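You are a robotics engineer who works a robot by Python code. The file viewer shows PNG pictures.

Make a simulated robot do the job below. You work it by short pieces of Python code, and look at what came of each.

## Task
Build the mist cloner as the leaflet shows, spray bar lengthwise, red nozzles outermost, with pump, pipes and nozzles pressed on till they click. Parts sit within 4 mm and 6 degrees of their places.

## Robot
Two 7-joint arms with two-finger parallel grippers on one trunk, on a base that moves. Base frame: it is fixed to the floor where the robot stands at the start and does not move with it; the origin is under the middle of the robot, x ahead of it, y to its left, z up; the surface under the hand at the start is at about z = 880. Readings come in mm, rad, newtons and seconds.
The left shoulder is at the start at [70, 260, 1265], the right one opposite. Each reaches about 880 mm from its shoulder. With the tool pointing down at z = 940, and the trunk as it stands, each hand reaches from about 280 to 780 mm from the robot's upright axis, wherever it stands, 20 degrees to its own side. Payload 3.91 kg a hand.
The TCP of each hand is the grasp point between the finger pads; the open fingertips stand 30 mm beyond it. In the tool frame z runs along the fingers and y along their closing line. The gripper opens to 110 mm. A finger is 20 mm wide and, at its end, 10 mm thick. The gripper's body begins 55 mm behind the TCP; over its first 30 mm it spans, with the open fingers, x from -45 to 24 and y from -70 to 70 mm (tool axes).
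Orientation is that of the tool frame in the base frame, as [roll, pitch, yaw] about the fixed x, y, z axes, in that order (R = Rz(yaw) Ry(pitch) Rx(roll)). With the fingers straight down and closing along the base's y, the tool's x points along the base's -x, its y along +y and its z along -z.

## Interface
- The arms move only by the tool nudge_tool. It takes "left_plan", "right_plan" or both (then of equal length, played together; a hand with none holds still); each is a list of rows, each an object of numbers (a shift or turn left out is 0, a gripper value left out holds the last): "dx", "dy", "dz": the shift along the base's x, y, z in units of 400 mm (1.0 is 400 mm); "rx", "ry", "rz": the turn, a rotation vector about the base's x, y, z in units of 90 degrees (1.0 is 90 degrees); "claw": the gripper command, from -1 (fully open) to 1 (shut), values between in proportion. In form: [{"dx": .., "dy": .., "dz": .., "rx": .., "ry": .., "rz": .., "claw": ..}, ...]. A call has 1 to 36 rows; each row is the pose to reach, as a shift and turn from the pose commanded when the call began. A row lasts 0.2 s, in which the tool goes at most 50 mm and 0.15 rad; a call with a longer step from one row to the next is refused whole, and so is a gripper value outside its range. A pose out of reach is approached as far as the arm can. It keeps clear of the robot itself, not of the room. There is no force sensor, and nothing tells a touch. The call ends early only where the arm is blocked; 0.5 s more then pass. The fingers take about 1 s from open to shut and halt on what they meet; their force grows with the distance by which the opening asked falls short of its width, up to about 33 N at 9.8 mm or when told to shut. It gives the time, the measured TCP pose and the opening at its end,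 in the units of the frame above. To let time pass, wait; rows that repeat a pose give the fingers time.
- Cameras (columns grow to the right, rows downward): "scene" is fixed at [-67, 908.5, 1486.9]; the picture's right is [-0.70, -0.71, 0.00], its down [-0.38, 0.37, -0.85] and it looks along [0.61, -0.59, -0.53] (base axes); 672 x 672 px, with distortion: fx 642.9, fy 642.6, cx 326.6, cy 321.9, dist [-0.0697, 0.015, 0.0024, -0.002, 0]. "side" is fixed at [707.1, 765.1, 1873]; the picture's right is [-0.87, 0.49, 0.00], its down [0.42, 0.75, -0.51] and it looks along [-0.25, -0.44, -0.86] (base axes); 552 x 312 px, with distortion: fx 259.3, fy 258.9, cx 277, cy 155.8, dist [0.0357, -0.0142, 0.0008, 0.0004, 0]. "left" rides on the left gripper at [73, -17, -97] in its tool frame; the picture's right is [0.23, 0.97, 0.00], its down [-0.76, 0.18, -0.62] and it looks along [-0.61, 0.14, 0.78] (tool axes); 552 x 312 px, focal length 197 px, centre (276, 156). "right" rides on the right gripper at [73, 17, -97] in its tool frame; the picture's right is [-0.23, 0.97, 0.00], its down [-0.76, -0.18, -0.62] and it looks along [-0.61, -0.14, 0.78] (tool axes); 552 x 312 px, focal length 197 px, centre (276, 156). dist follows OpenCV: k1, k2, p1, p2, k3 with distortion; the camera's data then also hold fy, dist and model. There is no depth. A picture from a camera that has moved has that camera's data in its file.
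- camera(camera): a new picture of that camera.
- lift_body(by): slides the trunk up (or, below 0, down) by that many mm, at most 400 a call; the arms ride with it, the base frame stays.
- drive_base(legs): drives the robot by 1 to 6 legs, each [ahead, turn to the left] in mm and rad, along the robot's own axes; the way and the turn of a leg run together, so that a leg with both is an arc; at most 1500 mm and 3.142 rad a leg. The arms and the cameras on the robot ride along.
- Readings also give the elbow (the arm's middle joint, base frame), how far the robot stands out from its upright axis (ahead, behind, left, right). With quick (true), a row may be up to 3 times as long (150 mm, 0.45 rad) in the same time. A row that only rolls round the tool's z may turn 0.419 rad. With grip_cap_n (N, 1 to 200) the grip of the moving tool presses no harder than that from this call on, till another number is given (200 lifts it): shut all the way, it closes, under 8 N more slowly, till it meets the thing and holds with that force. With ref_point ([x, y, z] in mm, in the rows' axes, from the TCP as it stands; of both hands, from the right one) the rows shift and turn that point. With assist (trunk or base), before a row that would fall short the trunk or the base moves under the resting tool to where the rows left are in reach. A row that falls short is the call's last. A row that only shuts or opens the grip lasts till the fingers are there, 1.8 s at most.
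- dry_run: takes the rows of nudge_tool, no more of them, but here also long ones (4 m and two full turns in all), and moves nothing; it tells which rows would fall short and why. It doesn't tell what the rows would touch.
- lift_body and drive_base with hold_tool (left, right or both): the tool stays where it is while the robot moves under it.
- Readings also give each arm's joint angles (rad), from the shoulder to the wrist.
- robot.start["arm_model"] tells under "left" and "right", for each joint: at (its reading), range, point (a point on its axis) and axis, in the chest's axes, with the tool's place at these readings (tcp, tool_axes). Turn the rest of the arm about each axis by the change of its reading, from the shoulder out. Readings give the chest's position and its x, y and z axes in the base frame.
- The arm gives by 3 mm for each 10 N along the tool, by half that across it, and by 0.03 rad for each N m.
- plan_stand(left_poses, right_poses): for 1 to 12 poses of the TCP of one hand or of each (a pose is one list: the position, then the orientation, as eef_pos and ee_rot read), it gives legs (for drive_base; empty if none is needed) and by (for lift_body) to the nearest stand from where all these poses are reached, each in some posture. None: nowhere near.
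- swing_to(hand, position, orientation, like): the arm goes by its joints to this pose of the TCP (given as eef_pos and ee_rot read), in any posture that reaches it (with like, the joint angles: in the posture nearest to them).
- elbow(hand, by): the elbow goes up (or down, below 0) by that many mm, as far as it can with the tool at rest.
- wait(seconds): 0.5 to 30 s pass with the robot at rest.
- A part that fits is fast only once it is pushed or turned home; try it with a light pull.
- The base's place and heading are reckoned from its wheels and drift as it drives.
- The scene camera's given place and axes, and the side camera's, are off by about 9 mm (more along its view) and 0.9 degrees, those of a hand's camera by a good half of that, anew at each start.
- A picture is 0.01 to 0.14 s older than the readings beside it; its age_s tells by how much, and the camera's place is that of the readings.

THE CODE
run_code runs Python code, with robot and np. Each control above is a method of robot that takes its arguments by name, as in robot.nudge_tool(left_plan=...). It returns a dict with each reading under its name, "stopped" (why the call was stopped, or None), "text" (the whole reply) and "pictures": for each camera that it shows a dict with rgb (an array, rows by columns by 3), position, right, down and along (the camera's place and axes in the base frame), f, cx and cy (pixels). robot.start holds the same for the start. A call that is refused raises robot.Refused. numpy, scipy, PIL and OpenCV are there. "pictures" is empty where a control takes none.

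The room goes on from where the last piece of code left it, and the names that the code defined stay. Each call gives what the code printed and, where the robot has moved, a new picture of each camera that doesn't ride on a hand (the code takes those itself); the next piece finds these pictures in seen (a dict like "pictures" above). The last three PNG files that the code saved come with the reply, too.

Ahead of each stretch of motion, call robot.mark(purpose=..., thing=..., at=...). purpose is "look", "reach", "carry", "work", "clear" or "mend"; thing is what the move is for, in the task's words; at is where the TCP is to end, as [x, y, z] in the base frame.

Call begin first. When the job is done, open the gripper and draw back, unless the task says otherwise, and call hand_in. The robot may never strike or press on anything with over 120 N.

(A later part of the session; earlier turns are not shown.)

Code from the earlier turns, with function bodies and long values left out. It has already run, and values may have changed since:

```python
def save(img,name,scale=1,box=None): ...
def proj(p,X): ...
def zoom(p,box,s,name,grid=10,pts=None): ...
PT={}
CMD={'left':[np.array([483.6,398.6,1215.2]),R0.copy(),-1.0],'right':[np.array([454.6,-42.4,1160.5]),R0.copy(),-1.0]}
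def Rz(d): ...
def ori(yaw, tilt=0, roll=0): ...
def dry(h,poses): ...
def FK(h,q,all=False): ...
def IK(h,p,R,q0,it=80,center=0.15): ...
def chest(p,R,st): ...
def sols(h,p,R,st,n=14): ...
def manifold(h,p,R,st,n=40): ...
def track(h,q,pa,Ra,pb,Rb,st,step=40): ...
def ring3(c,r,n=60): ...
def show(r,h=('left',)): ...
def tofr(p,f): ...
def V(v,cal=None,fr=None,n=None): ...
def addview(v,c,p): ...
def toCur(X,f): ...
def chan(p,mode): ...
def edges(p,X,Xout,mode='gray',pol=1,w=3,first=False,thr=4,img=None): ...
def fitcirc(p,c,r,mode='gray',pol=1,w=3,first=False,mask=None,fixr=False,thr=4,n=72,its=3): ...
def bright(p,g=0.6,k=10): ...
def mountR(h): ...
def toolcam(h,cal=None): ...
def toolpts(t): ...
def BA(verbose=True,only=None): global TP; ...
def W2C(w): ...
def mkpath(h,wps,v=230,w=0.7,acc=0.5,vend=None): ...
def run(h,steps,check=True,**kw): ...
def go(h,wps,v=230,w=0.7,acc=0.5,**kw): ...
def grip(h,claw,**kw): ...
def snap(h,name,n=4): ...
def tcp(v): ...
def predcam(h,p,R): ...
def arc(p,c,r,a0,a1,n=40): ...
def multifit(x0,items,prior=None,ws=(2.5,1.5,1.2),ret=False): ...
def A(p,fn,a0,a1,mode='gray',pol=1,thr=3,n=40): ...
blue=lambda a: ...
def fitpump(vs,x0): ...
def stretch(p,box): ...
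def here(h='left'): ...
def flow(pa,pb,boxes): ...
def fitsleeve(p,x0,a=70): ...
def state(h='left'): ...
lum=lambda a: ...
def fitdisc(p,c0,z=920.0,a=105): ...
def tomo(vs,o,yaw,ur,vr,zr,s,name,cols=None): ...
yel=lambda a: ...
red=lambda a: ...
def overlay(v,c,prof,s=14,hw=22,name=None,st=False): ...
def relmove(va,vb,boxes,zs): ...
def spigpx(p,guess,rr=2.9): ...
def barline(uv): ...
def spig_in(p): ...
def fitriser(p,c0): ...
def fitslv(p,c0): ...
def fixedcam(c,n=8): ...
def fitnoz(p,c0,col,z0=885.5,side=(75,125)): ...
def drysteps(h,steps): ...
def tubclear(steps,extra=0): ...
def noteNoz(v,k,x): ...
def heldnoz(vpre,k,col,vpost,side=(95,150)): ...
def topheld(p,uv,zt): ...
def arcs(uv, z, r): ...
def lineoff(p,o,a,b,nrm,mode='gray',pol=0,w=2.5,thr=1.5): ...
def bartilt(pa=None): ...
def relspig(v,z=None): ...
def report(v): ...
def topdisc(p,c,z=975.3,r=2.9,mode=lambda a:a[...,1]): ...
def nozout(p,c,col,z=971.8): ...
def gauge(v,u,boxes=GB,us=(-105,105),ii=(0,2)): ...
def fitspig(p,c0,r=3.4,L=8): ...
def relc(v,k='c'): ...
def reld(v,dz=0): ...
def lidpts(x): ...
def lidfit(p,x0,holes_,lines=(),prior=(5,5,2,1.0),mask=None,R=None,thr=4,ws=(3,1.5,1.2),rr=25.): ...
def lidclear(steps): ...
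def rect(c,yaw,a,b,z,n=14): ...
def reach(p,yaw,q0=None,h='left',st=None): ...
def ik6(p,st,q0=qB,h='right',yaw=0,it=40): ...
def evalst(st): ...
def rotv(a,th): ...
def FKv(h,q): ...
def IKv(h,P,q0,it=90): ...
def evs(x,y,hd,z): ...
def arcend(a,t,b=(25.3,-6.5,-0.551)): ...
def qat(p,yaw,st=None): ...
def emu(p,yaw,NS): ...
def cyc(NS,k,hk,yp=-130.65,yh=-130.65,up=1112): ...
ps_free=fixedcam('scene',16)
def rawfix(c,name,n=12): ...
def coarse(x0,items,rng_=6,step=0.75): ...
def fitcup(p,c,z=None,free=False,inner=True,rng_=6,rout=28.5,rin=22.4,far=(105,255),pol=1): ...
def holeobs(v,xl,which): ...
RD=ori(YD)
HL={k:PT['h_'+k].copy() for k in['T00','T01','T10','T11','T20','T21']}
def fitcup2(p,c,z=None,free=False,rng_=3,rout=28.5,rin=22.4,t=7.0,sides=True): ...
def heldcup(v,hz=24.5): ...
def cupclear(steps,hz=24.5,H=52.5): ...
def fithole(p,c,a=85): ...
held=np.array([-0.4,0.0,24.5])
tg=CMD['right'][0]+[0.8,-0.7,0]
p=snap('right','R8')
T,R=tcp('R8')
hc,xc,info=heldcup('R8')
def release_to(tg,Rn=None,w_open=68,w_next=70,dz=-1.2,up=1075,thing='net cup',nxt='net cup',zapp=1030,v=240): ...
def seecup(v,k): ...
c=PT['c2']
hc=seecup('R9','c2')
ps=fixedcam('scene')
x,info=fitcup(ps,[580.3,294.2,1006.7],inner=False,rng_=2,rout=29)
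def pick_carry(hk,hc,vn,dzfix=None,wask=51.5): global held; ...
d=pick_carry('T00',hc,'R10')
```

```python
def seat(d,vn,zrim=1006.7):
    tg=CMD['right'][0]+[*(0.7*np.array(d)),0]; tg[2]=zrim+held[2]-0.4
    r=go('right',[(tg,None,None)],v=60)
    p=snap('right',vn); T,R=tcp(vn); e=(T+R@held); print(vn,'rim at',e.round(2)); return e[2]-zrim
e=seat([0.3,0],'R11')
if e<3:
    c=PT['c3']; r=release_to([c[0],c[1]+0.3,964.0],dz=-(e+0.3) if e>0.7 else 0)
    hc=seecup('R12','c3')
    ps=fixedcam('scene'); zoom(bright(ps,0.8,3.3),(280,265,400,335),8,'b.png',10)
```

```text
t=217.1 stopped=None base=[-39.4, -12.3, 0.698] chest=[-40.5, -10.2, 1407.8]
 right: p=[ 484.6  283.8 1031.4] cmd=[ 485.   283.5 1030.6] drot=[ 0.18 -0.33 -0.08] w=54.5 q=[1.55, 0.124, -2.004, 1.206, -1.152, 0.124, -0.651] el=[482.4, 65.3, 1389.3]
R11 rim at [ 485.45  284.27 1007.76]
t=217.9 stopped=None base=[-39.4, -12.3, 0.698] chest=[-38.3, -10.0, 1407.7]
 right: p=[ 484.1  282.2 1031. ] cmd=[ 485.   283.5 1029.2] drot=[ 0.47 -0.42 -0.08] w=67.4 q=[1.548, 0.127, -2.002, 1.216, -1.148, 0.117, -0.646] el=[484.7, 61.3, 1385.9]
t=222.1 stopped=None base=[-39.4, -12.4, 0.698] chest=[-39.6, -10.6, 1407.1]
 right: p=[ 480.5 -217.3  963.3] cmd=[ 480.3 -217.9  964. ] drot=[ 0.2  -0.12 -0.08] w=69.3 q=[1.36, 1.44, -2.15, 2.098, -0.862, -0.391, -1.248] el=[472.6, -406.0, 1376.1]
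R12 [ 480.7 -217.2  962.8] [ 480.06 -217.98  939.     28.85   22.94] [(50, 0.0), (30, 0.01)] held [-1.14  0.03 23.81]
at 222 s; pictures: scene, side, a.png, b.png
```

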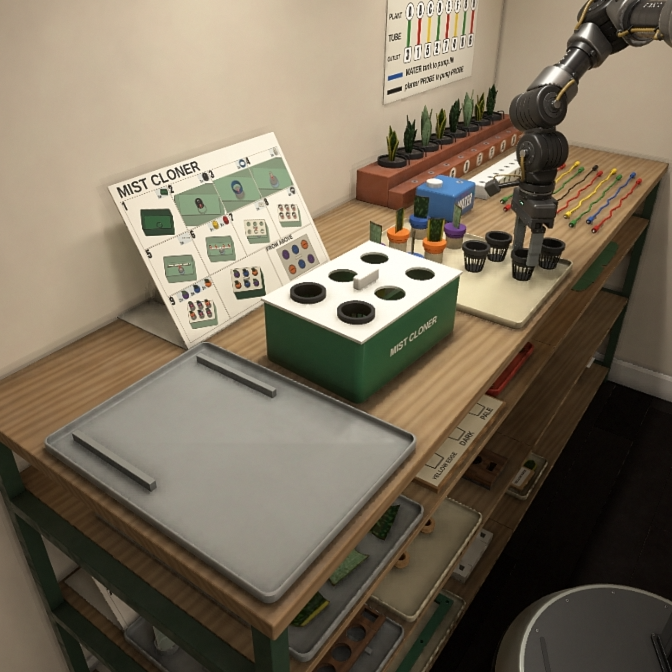

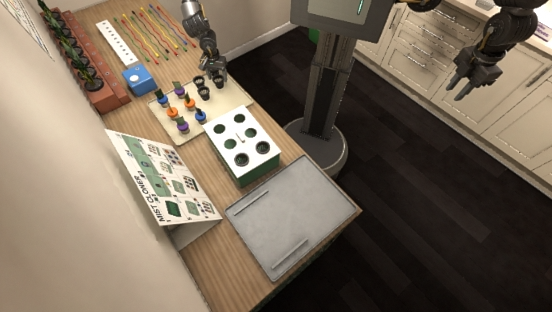

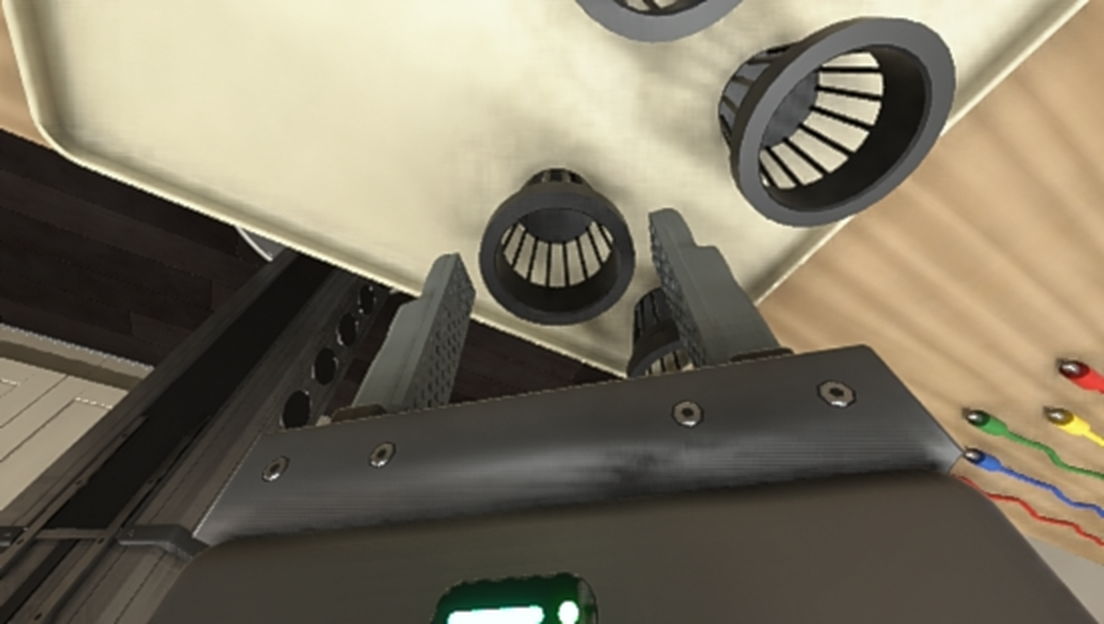

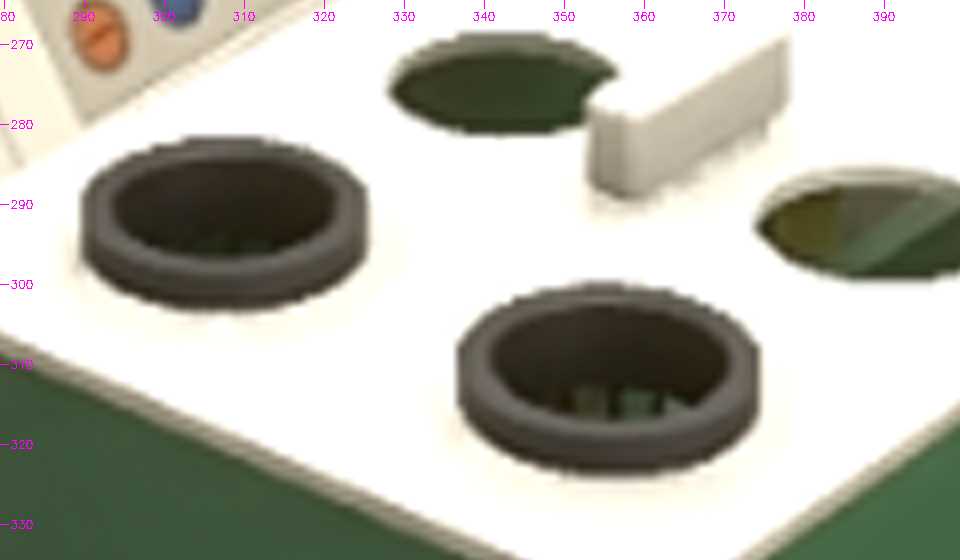

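```python
def pick_carry(hk,hc,vn,yaw=None,wask=51.5):
    global held
    c0=CMD['right'][0].copy(); R_=CMD['right'][1]; Rn=R_ if yaw is None else ori(yaw)
    dz=(25.4-hc[2]) if abs(25.4-hc[2])>1.1 else 0
    c0[2]+=dz
    r=run('right',([(c0,R_,W2C(66))] if dz else [])+[(c0,R_,W2C(wask))],check=False)
    w=r['right_width']
    if not 52<w<57.5: print('odd width',w); return None
    snap('right',vn+'g'); T,R=tcp(vn+'g'); hz=T[2]-939.0
    hh,x,info=heldcup(vn+'g',hz); print('held before',hc.round(2),'after',hh.round(2),x[3:].round(1))
    held=np.array([hh[0] if x[3]>28.6 else hh[0]+0.6,0.0,hz]); h_=HL[hk]
    tg=np.array([h_[0],h_[1],998.7+8+26])-Rn@held
    robot.mark(purpose='carry',thing='net cup',at=[round(tg[0],1),round(tg[1],1),1032])
    up=1116. if hk in('T00','T01','T10','T11') else 1108.
    st_=mkpath('right',[(np.array([c0[0],c0[1]+10,up-4]),None,None,75,200),(np.array([tg[0],tg[1],up]),Rn,None,20),(tg,None,None,0,100)],v=240)
    print(len(st_),'clear',cupclear([s for s in st_ if np.hypot(*(s[0]-tg)[:2])>4]), 'entry',[ (round(s[0][2]),round(float(np.hypot(*(s[0]-tg)[:2])),1)) for s in st_[-6:]])
    r=run('right',st_)
    if r is None: return None
    p=snap('right',vn); T,R=tcp(vn); x,info=fithole(p,h_,50); hh,xc,inf2=heldcup(vn,hz)
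    print(vn,'cup',(T+R@held).round(2),'hole',x.round(2),info,'prior',h_[:2].round(1),'held',held.round(2),hh.round(2))
    zoom(bright(p,0.7,6),(205,55,355,175),6,'a.png',20,np.r_[proj(p,ring3([x[0],x[1],998.7],25,40)),proj(p,ring3(T+R@held,29,40))])
    return x[:2]-(T+R@held)[:2]
d=pick_carry('T11',hc,'R13',-152); print(d)
```

```text
t=222.7 stopped=None base=[-39.4, -12.3, 0.698] chest=[-39.6, -10.6, 1407.1]
 right: p=[ 480.6 -217.9  964.5] cmd=[ 480.3 -217.9  965.6] drot=[ 0.29 -0.19 -0.08] w=54.4 q=[1.361, 1.445, -2.15, 2.103, -0.864, -0.391, -1.248] el=[471.1, -403.7, 1375.4]
held before [-1.14  0.03 23.81] after [-1.43  0.01 25.28] [27.6 22.8]
17 clear 17.4 entry [(1115, 58.8), (1115, 11.7), (1093, 0.0), (1074, 0.0), (1062, 0.0), (1058, 0.0)]
t=226.6 stopped=None base=[-39.4, -12.3, 0.698] chest=[-39.5, -11.2, 1407.9]
 right: p=[ 590.8  203.9 1057.1] cmd=[ 591.   204.9 1058. ] drot=[ 0.24 -0.13  0.02] w=54.6 q=[1.611, 0.351, -2.037, 1.199, -1.154, 0.192, -0.482] el=[529.6, -11.3, 1408.5]
R13 cup [ 590.5   204.24 1031.86] hole [589.45 205.27  25.06] [(40, 0.01)] prior [590.3 204.5] held [-0.83  0.   25.29] [ 0.59 -1.45 25.3 ]
[-1.04643143  1.03505736]
at 227 s; pictures: scene, side, a.png
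```

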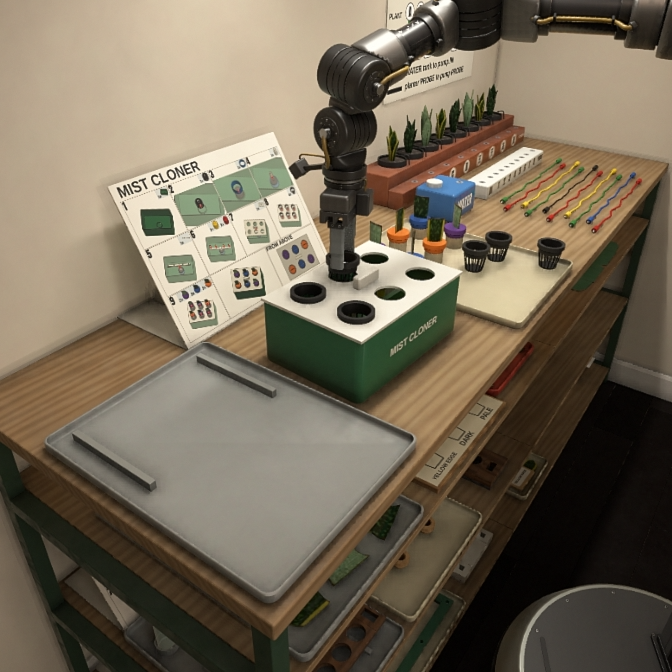

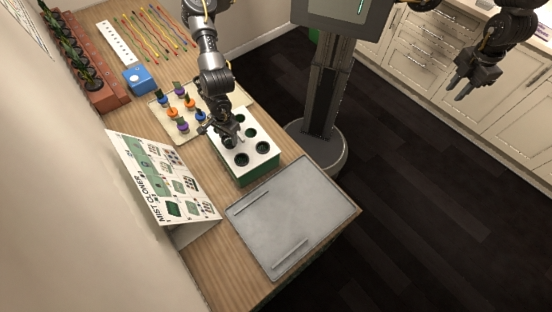

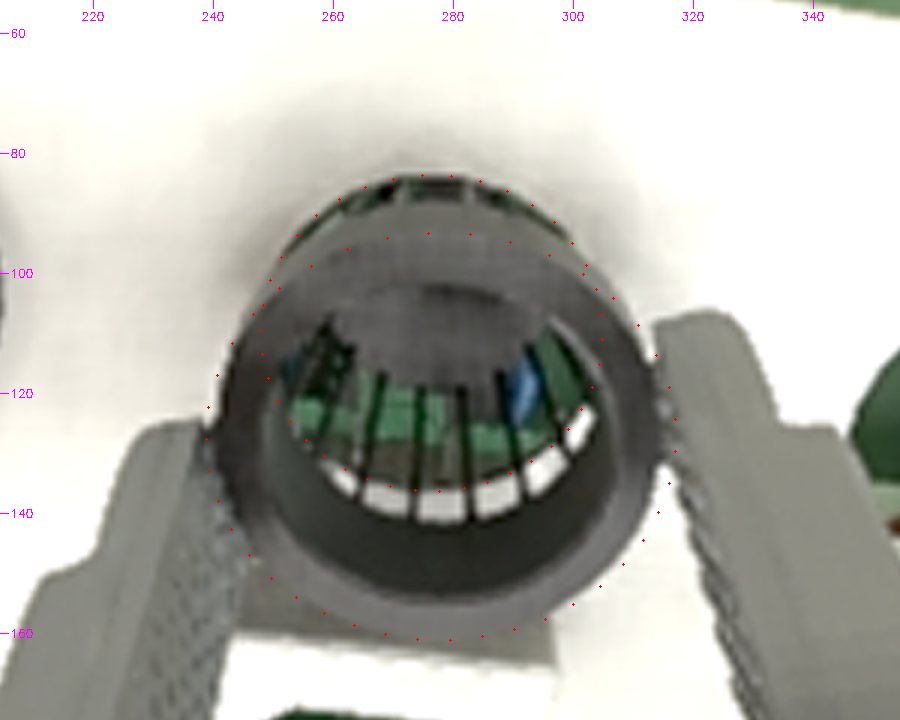

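```python
e=seat(d,'R14',1007.3)
if e<2.5:
    c=PT['c4']; r=release_to([c[0],c[1]+0.3,965.0],RD,w_open=66,dz=-(e+0.3) if e>1.2 else 0)
    hc=seecup('R15','c4')
    ps=fixedcam('scene'); zoom(bright(ps,0.8,3.3),(280,245,450,335),6,'b.png',10)
```

```text
t=227.8 stopped=None base=[-39.4, -12.3, 0.698] chest=[-39.5, -11.0, 1408.0]
 right: p=[ 590.5  205.3 1033.7] cmd=[ 590.3  205.6 1032.2] drot=[ 0.21 -0.08  0.02] w=54.5 q=[1.564, 0.333, -2.047, 1.155, -1.122, 0.178, -0.497] el=[528.7, -5.5, 1389.8]
R14 rim at [ 589.47  205.75 1008.17]
t=228.3 stopped=None base=[-39.4, -12.3, 0.698] chest=[-39.2, -10.9, 1407.9]
 right: p=[ 589.4  206.9 1031.1] cmd=[ 590.3  205.6 1032.2] drot=[ 0.21 -0.08  0.02] w=66.5 q=[1.562, 0.332, -2.047, 1.154, -1.121, 0.178, -0.497] el=[524.6, -2.5, 1391.3]
t=231.8 stopped=None base=[-39.4, -12.4, 0.698] chest=[-39.3, -10.1, 1411.6]
 right: p=[ 571.6 -178.1  963.5] cmd=[ 572.5 -177.1  965. ] drot=[ 0.21 -0.29 -0.19] w=69.6 q=[1.421, 1.279, -2.103, 1.805, -0.911, -0.188, -1.293] el=[509.8, -351.1, 1375.4]
R15 [ 572.2 -177.9  964.1] [ 572.48 -177.69  939.     28.94   22.55] [(50, 0.01), (29, -0.05)] held [ 0.2   0.07 25.09]
at 232 s; pictures: scene, side, a.png, b.png
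```

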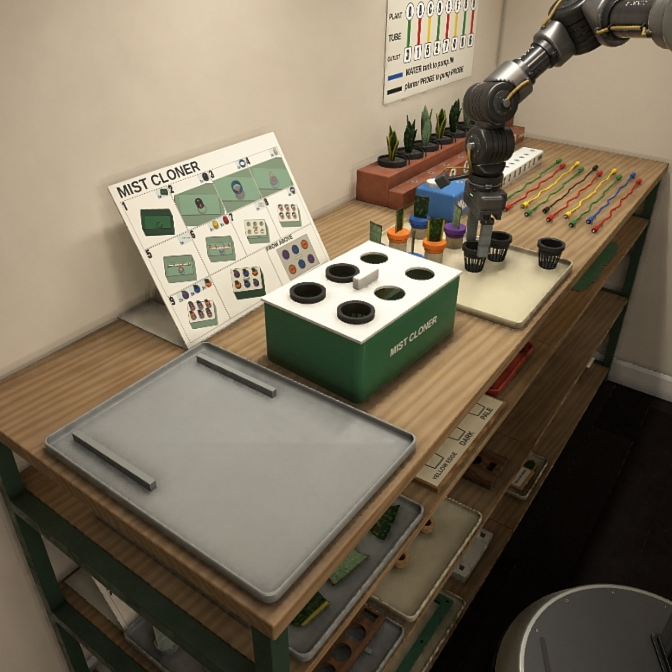

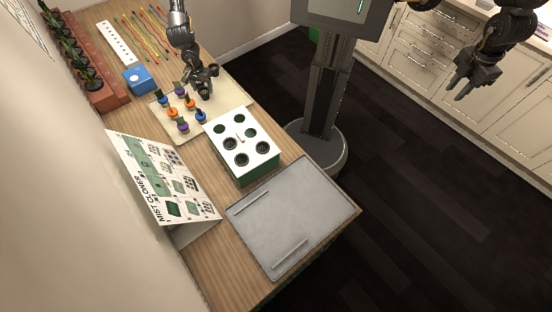

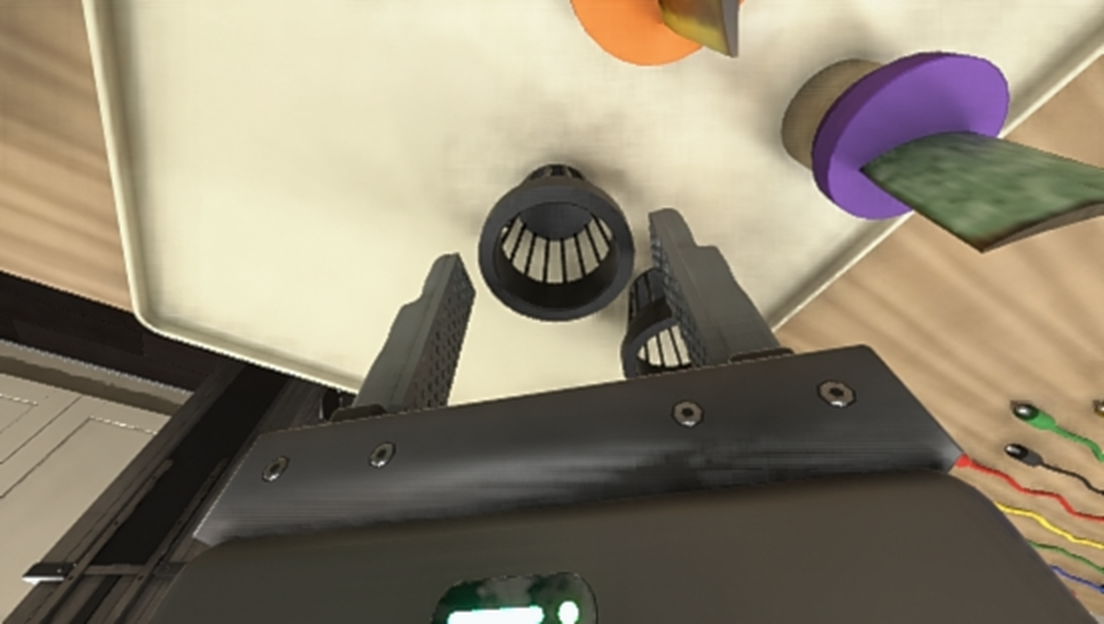

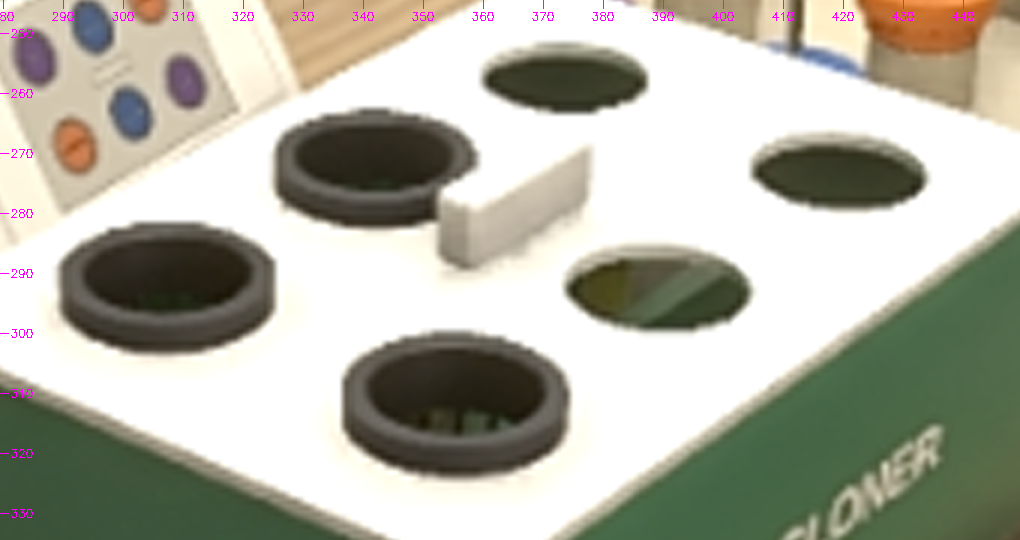

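```python
d=pick_carry('T10',hc,'R16',-152); print(d)
```

```text
t=232.6 stopped=None base=[-39.4, -12.3, 0.698] chest=[-39.3, -10.2, 1411.6]
 right: p=[ 571.6 -178.2  963.5] cmd=[ 572.5 -177.1  965. ] drot=[ 0.21 -0.29 -0.19] w=54.3 q=[1.421, 1.279, -2.103, 1.805, -0.911, -0.19, -1.293] el=[509.8, -351.1, 1375.4]
held before [ 0.2   0.07 25.09] after [ 0.08  0.1  25.07] [28.6 23.2]
16 clear 16.9 entry [(1115, 55.8), (1114, 9.8), (1092, 0.0), (1074, 0.0), (1062, 0.0), (1058, 0.0)]
t=236.3 stopped=None base=[-39.4, -12.3, 0.698] chest=[-38.5, -11.8, 1409.5]
 right: p=[ 494.2  193.8 1054.7] cmd=[ 495.2  193.9 1057.8] drot=[ 0.34 -0.21  0.02] w=53.8 q=[1.616, 0.382, -1.99, 1.604, -1.164, 0.024, -0.143] el=[531.6, -15.9, 1413.6]
R16 cup [ 495.05  193.9  1029.67] hole [494.04 194.89  25.06] [(40, -0.01)] prior [495.2 194. ] held [ 0.08  0.   25.07] [-0.64 -0.31 25.07]
[-1.00371706  0.9898099 ]
at 236 s; pictures: scene, side, a.png
```

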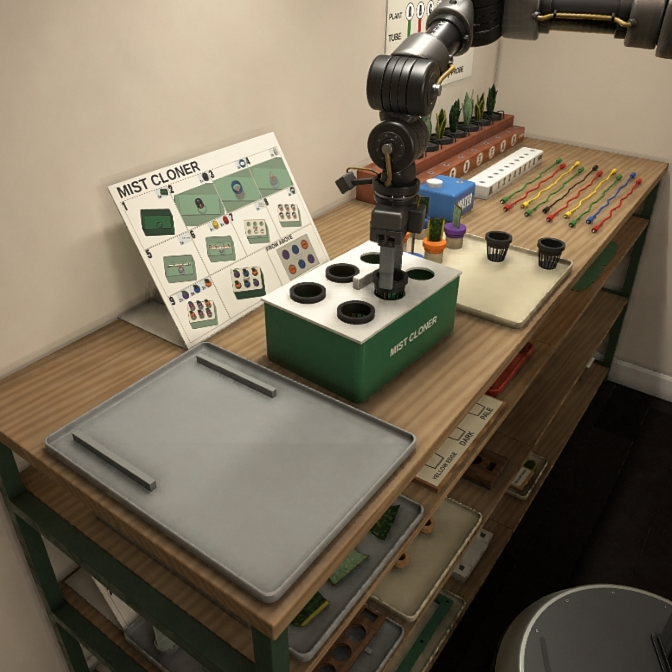

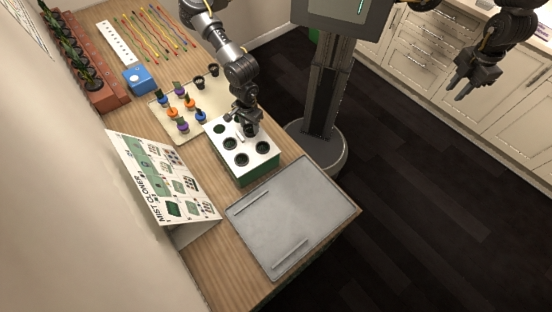

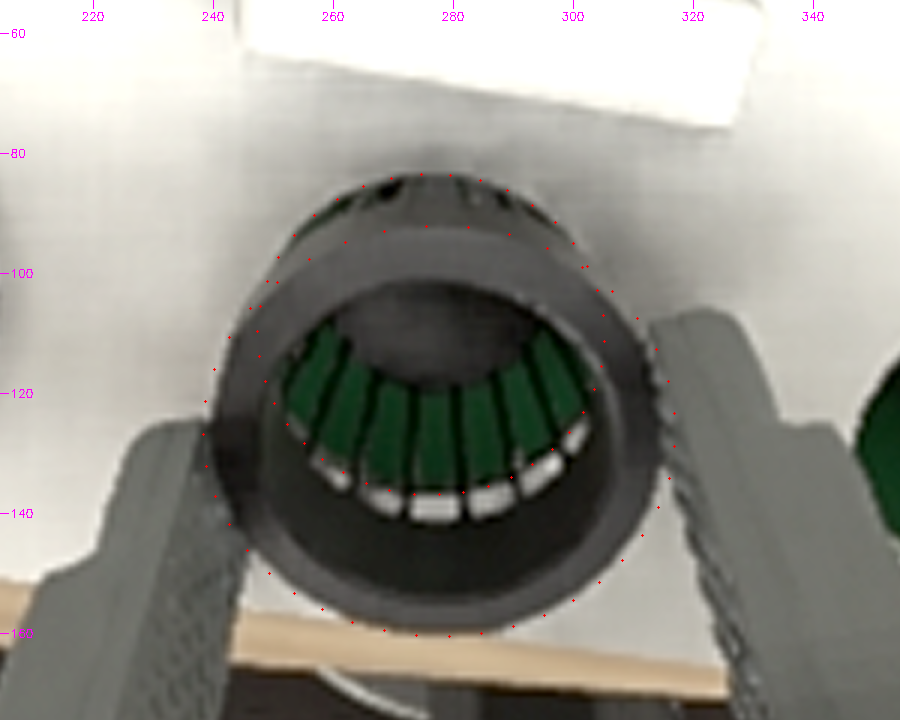

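```python
def seat(d,vn,zrim=1007.3):
    T,R=here('right'); zo=CMD['right'][0][2]-T[2]
    tg=CMD['right'][0]+[*(0.7*np.array(d)),0]; tg[2]=zrim+held[2]-0.5+0.5*zo
    r=go('right',[(tg,None,None)],v=60)
    p=snap('right',vn); T,R=tcp(vn); e=(T+R@held); print(vn,'rim at',e.round(2)); return e[2]-zrim
e=seat(d,'R17')
if e<3:
    c=PT['c5']; r=release_to([c[0],c[1]+0.3,965.3],RD,w_open=66,dz=-(e+0.3) if e>1.2 else 0)
    hc=seecup('R18','c5')
    ps=fixedcam('scene'); zoom(bright(ps,0.8,3.3),(280,245,450,335),6,'b.png',10)
```

```text
t=237.6 stopped=None base=[-39.4, -12.3, 0.698] chest=[-39.0, -11.7, 1405.8]
 right: p=[ 494.1  194.5 1033. ] cmd=[ 494.5  194.6 1033.4] drot=[ 0.29 -0.11 -0.04] w=54.0 q=[1.595, 0.368, -2.032, 1.581, -1.115, 0.016, -0.148] el=[529.8, -14.4, 1398.4]
R17 rim at [ 494.    194.32 1007.67]
t=238.1 stopped=None base=[-39.4, -12.3, 0.698] chest=[-39.0, -11.5, 1405.7]
 right: p=[ 494.1  194.7 1032.7] cmd=[ 494.5  194.6 1033.4] drot=[ 0.29 -0.11 -0.04] w=66.2 q=[1.595, 0.367, -2.032, 1.581, -1.115, 0.016, -0.148] el=[530.1, -17.3, 1398.3]
t=242.2 stopped=None base=[-39.4, -12.3, 0.698] chest=[-39.3, -10.6, 1410.0]
 right: p=[ 469.8 -308.   964. ] cmd=[ 469.2 -306.8  965.3] drot=[ 0.09 -0.34 -0.19] w=69.3 q=[1.353, 1.677, -2.208, 2.049, -0.764, -0.335, -1.546] el=[408.5, -470.5, 1398.7]
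R18 [ 469.9 -307.3  964.4] [ 470.16 -307.26  939.     29.01   22.8 ] [(29, -0.0), (27, -0.0)] held [ 0.    0.12 25.42]
at 242 s; pictures: scene, side, a.png, b.png
```

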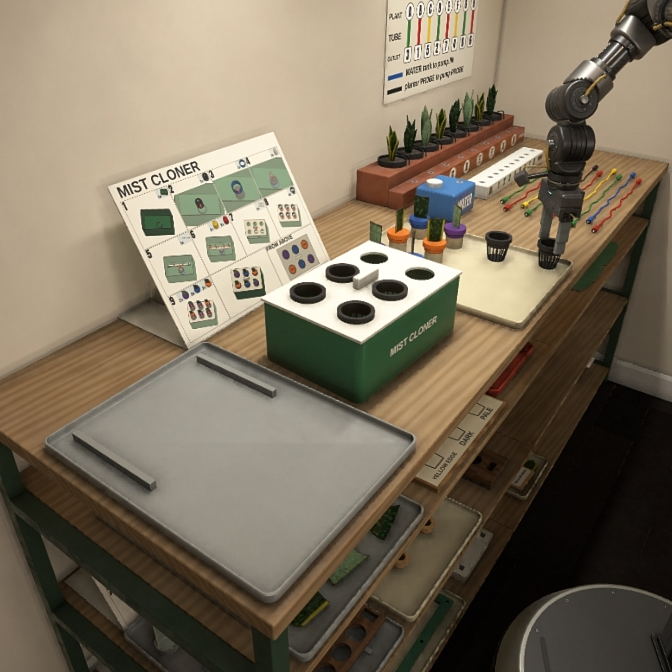

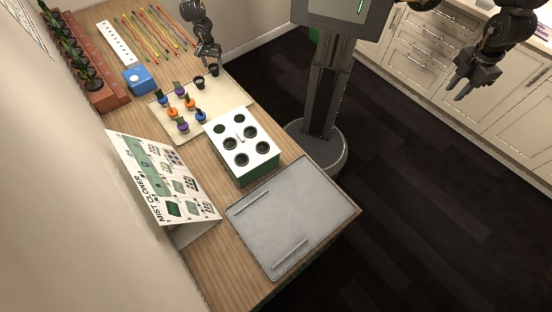

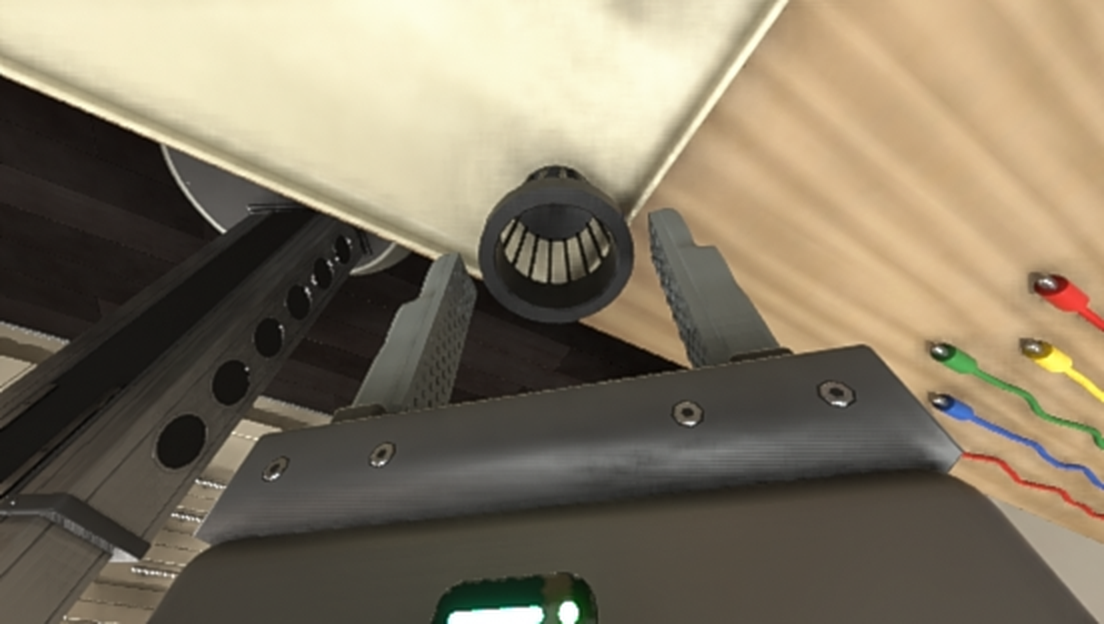

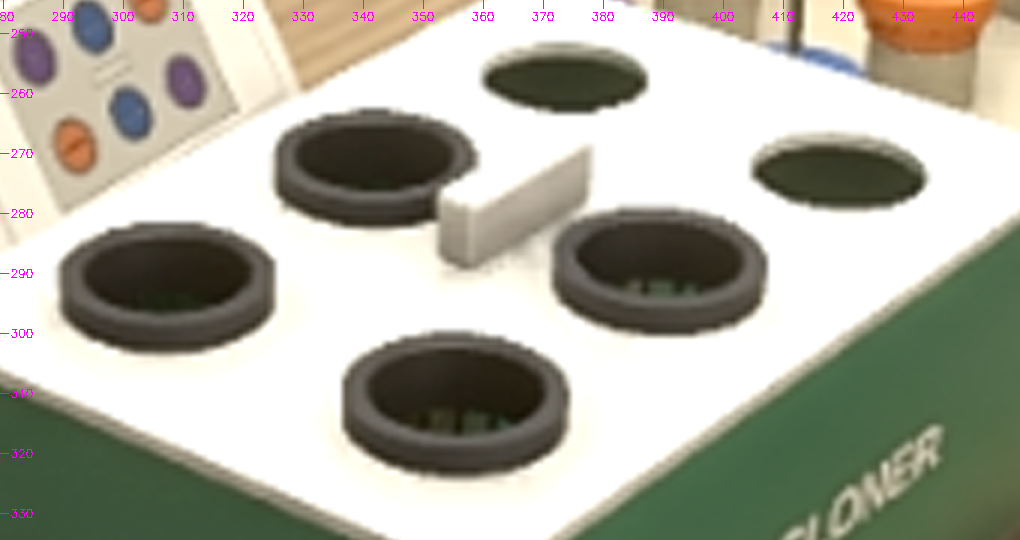

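```python
d=pick_carry('T20',hc,'R19'); print(d)
```

```text
t=243.0 stopped=None base=[-39.4, -12.3, 0.698] chest=[-39.2, -10.9, 1410.0]
 right: p=[ 469.5 -308.2  964.1] cmd=[ 469.2 -306.8  965.3] drot=[ 0.09 -0.34 -0.19] w=54.1 q=[1.353, 1.679, -2.208, 2.051, -0.763, -0.337, -1.546] el=[408.7, -465.7, 1398.1]
held before [ 0.    0.12 25.42] after [-0.03 -0.23 25.49] [29.1 22.6]
16 clear 31.2 entry [(1107, 77.0), (1108, 29.5), (1093, 0.4), (1074, 0.0), (1062, 0.0), (1058, 0.0)]
t=246.7 stopped=None base=[-39.4, -12.3, 0.698] chest=[-40.2, -10.0, 1406.9]
 right: p=[ 504.1  107.4 1057.7] cmd=[ 504.7  104.5 1058.2] drot=[ 0.15 -0.   -0.13] w=54.0 q=[1.644, 0.609, -2.016, 1.85, -1.162, -0.052, -0.548] el=[556.2, -102.8, 1419.0]
R19 cup [ 505.05  107.65 1033.37] hole [503.25 106.31  25.03] [(40, -0.0)] prior [504.7 104.5] held [-0.03  0.   25.49] [ 0.1   0.   25.49]
[-1.80195664 -1.33708361]
at 247 s; pictures: scene, side, a.png
```

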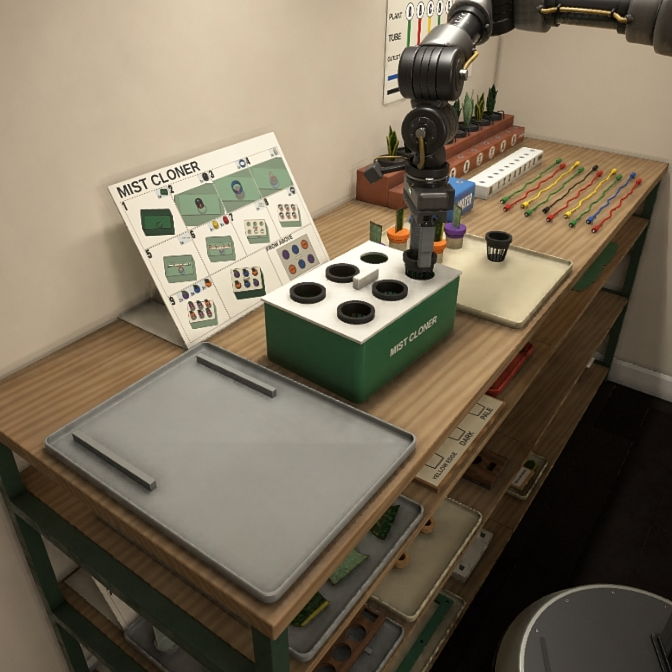

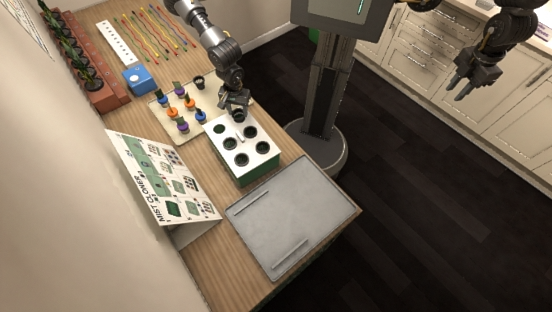

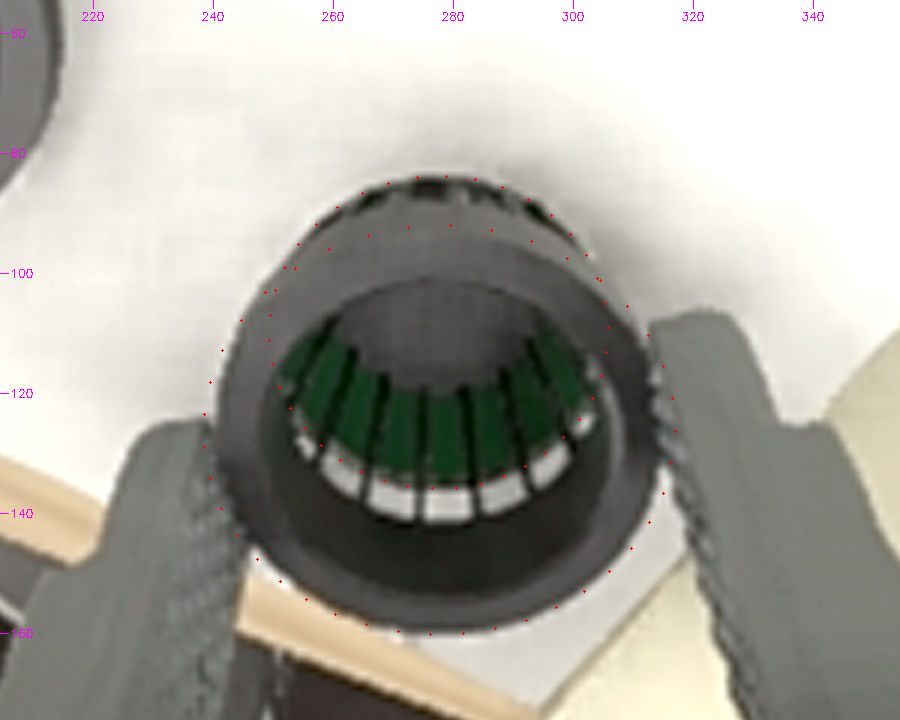

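```python
e=seat(d,'R20')
if e<3:
    c=PT['c6']; r=release_to([c[0],c[1]+0.3,965.3],RD,w_open=66,dz=-(e+0.3) if e>1.2 else 0,up=1062)
    hc=seecup('R21','c6')
    ps=fixedcam('scene'); zoom(bright(ps,0.8,3.3),(280,245,450,335),6,'b.png',10)
```

```text
t=248.1 stopped=None base=[-39.4, -12.3, 0.698] chest=[-40.5, -10.4, 1408.9]
 right: p=[ 504.4  102.9 1031.8] cmd=[ 503.5  103.6 1031.9] drot=[ 0.38 -0.26 -0.08] w=54.0 q=[1.59, 0.607, -2.028, 1.822, -1.129, -0.098, -0.576] el=[556.9, -104.8, 1401.5]
R20 rim at [ 505.09  103.38 1006.84]
t=248.8 stopped=None base=[-39.4, -12.3, 0.698] chest=[-39.3, -10.4, 1409.1]
 right: p=[ 504.   103.9 1030.1] cmd=[ 503.5  103.6 1031.9] drot=[ 0.38 -0.26 -0.08] w=65.8 q=[1.587, 0.606, -2.03, 1.82, -1.126, -0.101, -0.576] el=[555.0, -101.3, 1400.1]
t=252.2 stopped=None base=[-39.4, -12.3, 0.698] chest=[-38.3, -10.0, 1407.8]
 right: p=[ 566.7 -258.7  964.4] cmd=[ 568.  -256.9  965.3] drot=[ 0.14  0.08 -0.13] w=68.7 q=[1.497, 1.45, -2.225, 1.789, -0.853, -0.15, -1.484] el=[471.2, -408.8, 1383.6]
R21 [ 567.8 -257.5  964.2] [ 567.86 -257.53  939.     29.01   22.7 ] [(50, -0.01), (29, -0.05)] held [-0.04  0.13 25.21]
at 252 s; pictures: scene, side, a.png, b.png
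```

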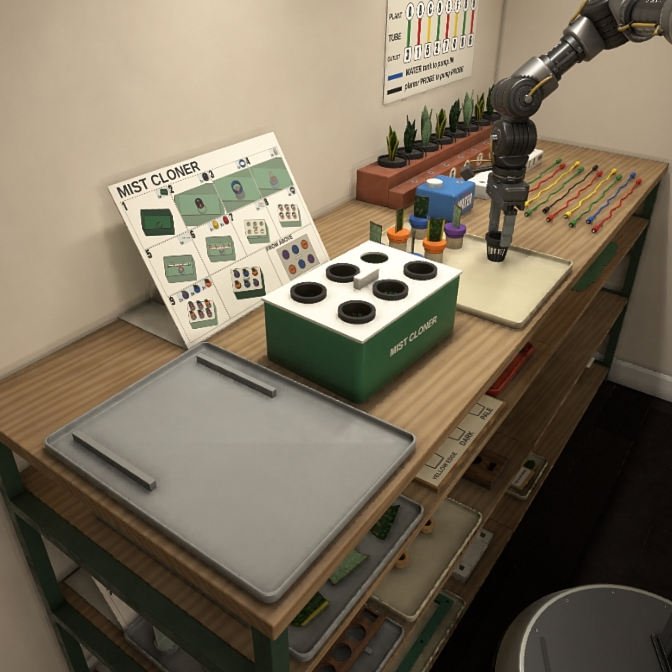

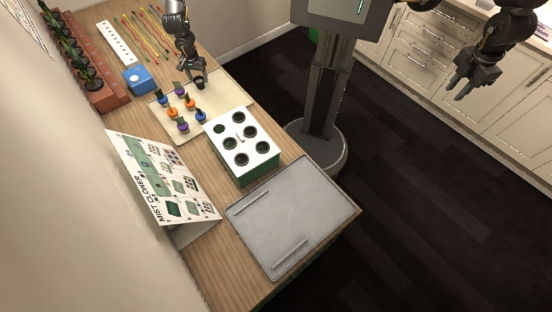

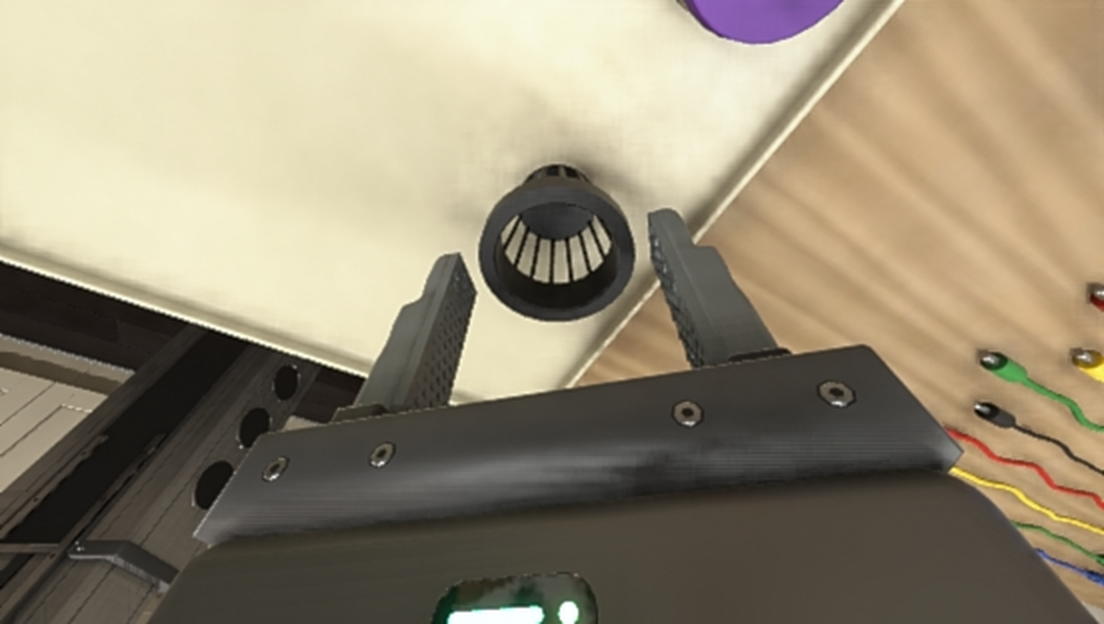

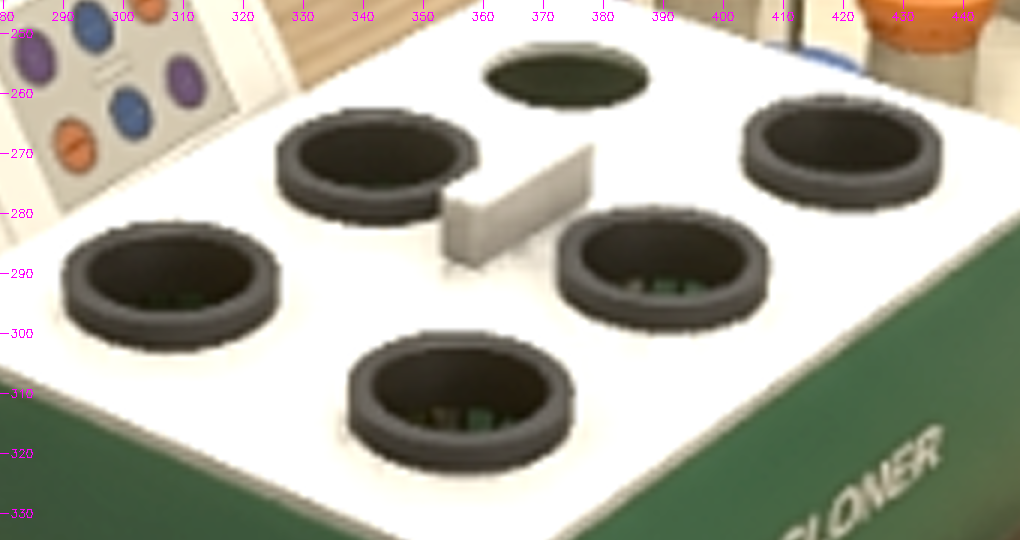

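```python
print(flow(ps_free,ps,[(358,250,390,266),(350,264,380,292),(450,262,468,282),(255,288,275,305)]))
HL['T21']=HL['T21']+[0,-0.7,0]
d=pick_carry('T21',hc,'R22'); print(d)
save(V('R22')['rgb'],'c.png',2)
```

```text
[(0.33, -0.01, 0.999), (0.6, -0.93, 0.656), (-0.86, -0.23, 0.452), (0.11, -0.05, 0.998)]
t=253.0 stopped=None base=[-39.4, -12.3, 0.698] chest=[-38.6, -10.3, 1407.8]
 right: p=[ 567.9 -256.9  964.4] cmd=[ 568.  -256.9  965.3] drot=[ 0.23  0.01 -0.13] w=54.5 q=[1.501, 1.452, -2.224, 1.791, -0.859, -0.15, -1.484] el=[474.7, -405.5, 1384.2]
held before [-0.04  0.13 25.21] after [ 0.74  0.3  25.31] [28.9 22.6]
16 clear 31.1 entry [(1107, 65.4), (1108, 20.9), (1091, 0.1), (1073, 0.0), (1062, 0.0), (1058, 0.0)]
t=256.8 stopped=None base=[-39.4, -12.3, 0.698] chest=[-39.9, -10.0, 1405.6]
 right: p=[ 599.3  115.4 1057.1] cmd=[ 599.6  113.9 1058. ] drot=[0.17 0.12 0.04] w=54.4 q=[1.62, 0.607, -1.99, 1.47, -1.182, 0.079, -0.897] el=[553.5, -98.3, 1410.0]
R22 cup [ 600.31  115.44 1031.79] hole [598.68 115.15  24.98] [(40, 0.0)] prior [600.  114.4] held [ 0.74  0.   25.31] [ 0.54  0.04 25.31]
[-1.62967682 -0.29095793]
at 257 s; pictures: scene, side, a.png, c.png
```

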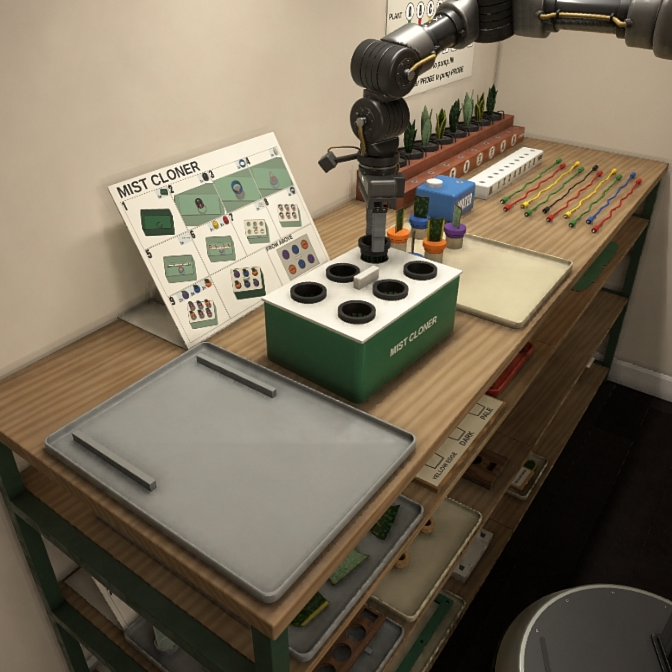

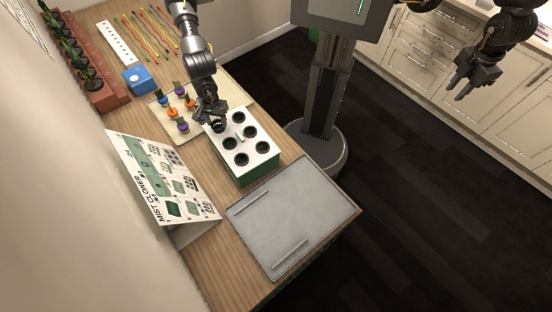

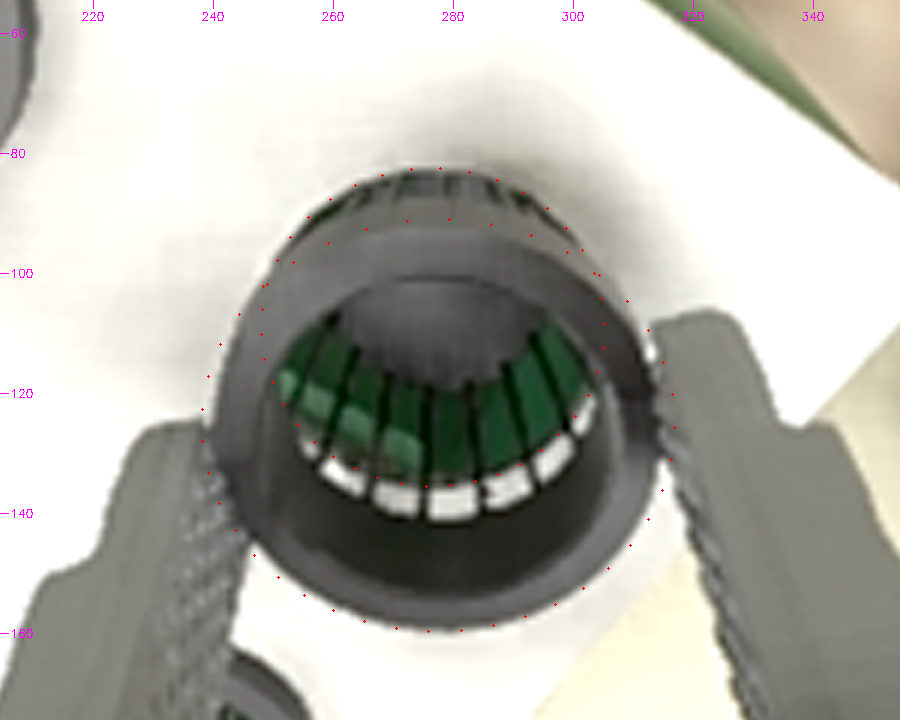

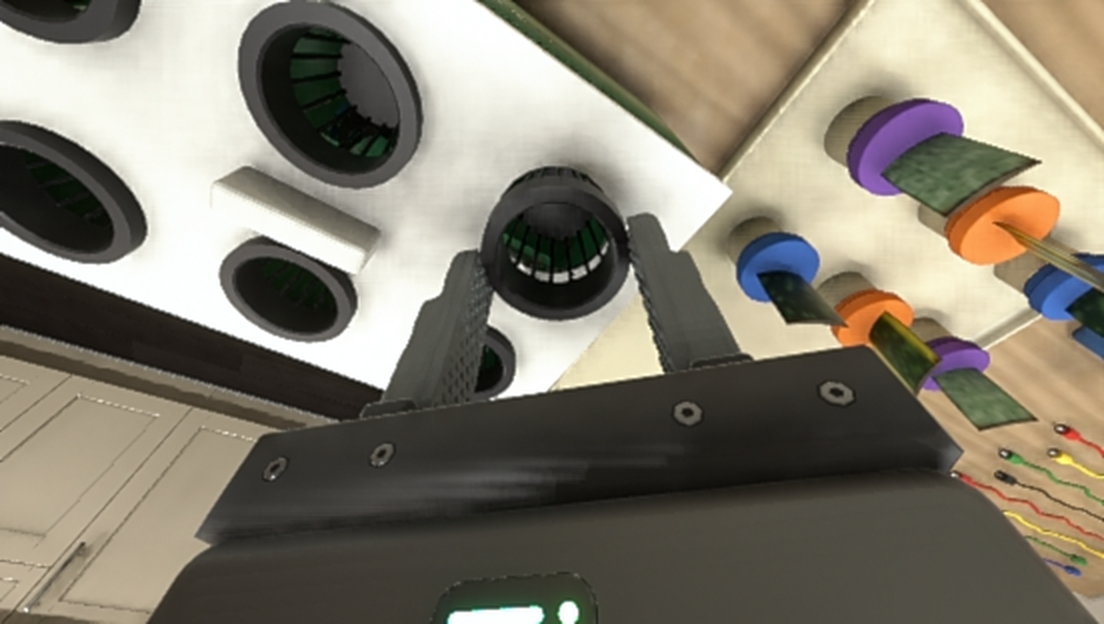

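```python
e=seat(d,'R23')
zoom(bright(V('R22'),0.8,3.1),(355,35,552,225),5.5,'a.png',10)
zoom(bright(V('R3'),0.8,3.1),(0,60,160,155),7,'b.png',10)
zoom(bright(ps_free,0.8,3.1),(362,190,472,262),10,'c.png',10)
```

```text
t=258.1 stopped=None base=[-39.4, -12.3, 0.698] chest=[-40.5, -10.9, 1407.7]
 right: p=[ 598.1  113.9 1032.5] cmd=[ 598.4  113.7 1032.5] drot=[ 0.33 -0.14 -0.13] w=54.4 q=[1.576, 0.595, -2.014, 1.445, -1.129, 0.056, -0.904] el=[554.7, -98.3, 1395.1]
R23 rim at [ 598.65  114.15 1007.9 ]
at 258 s; pictures: scene, side, a.png, b.png, c.png
```

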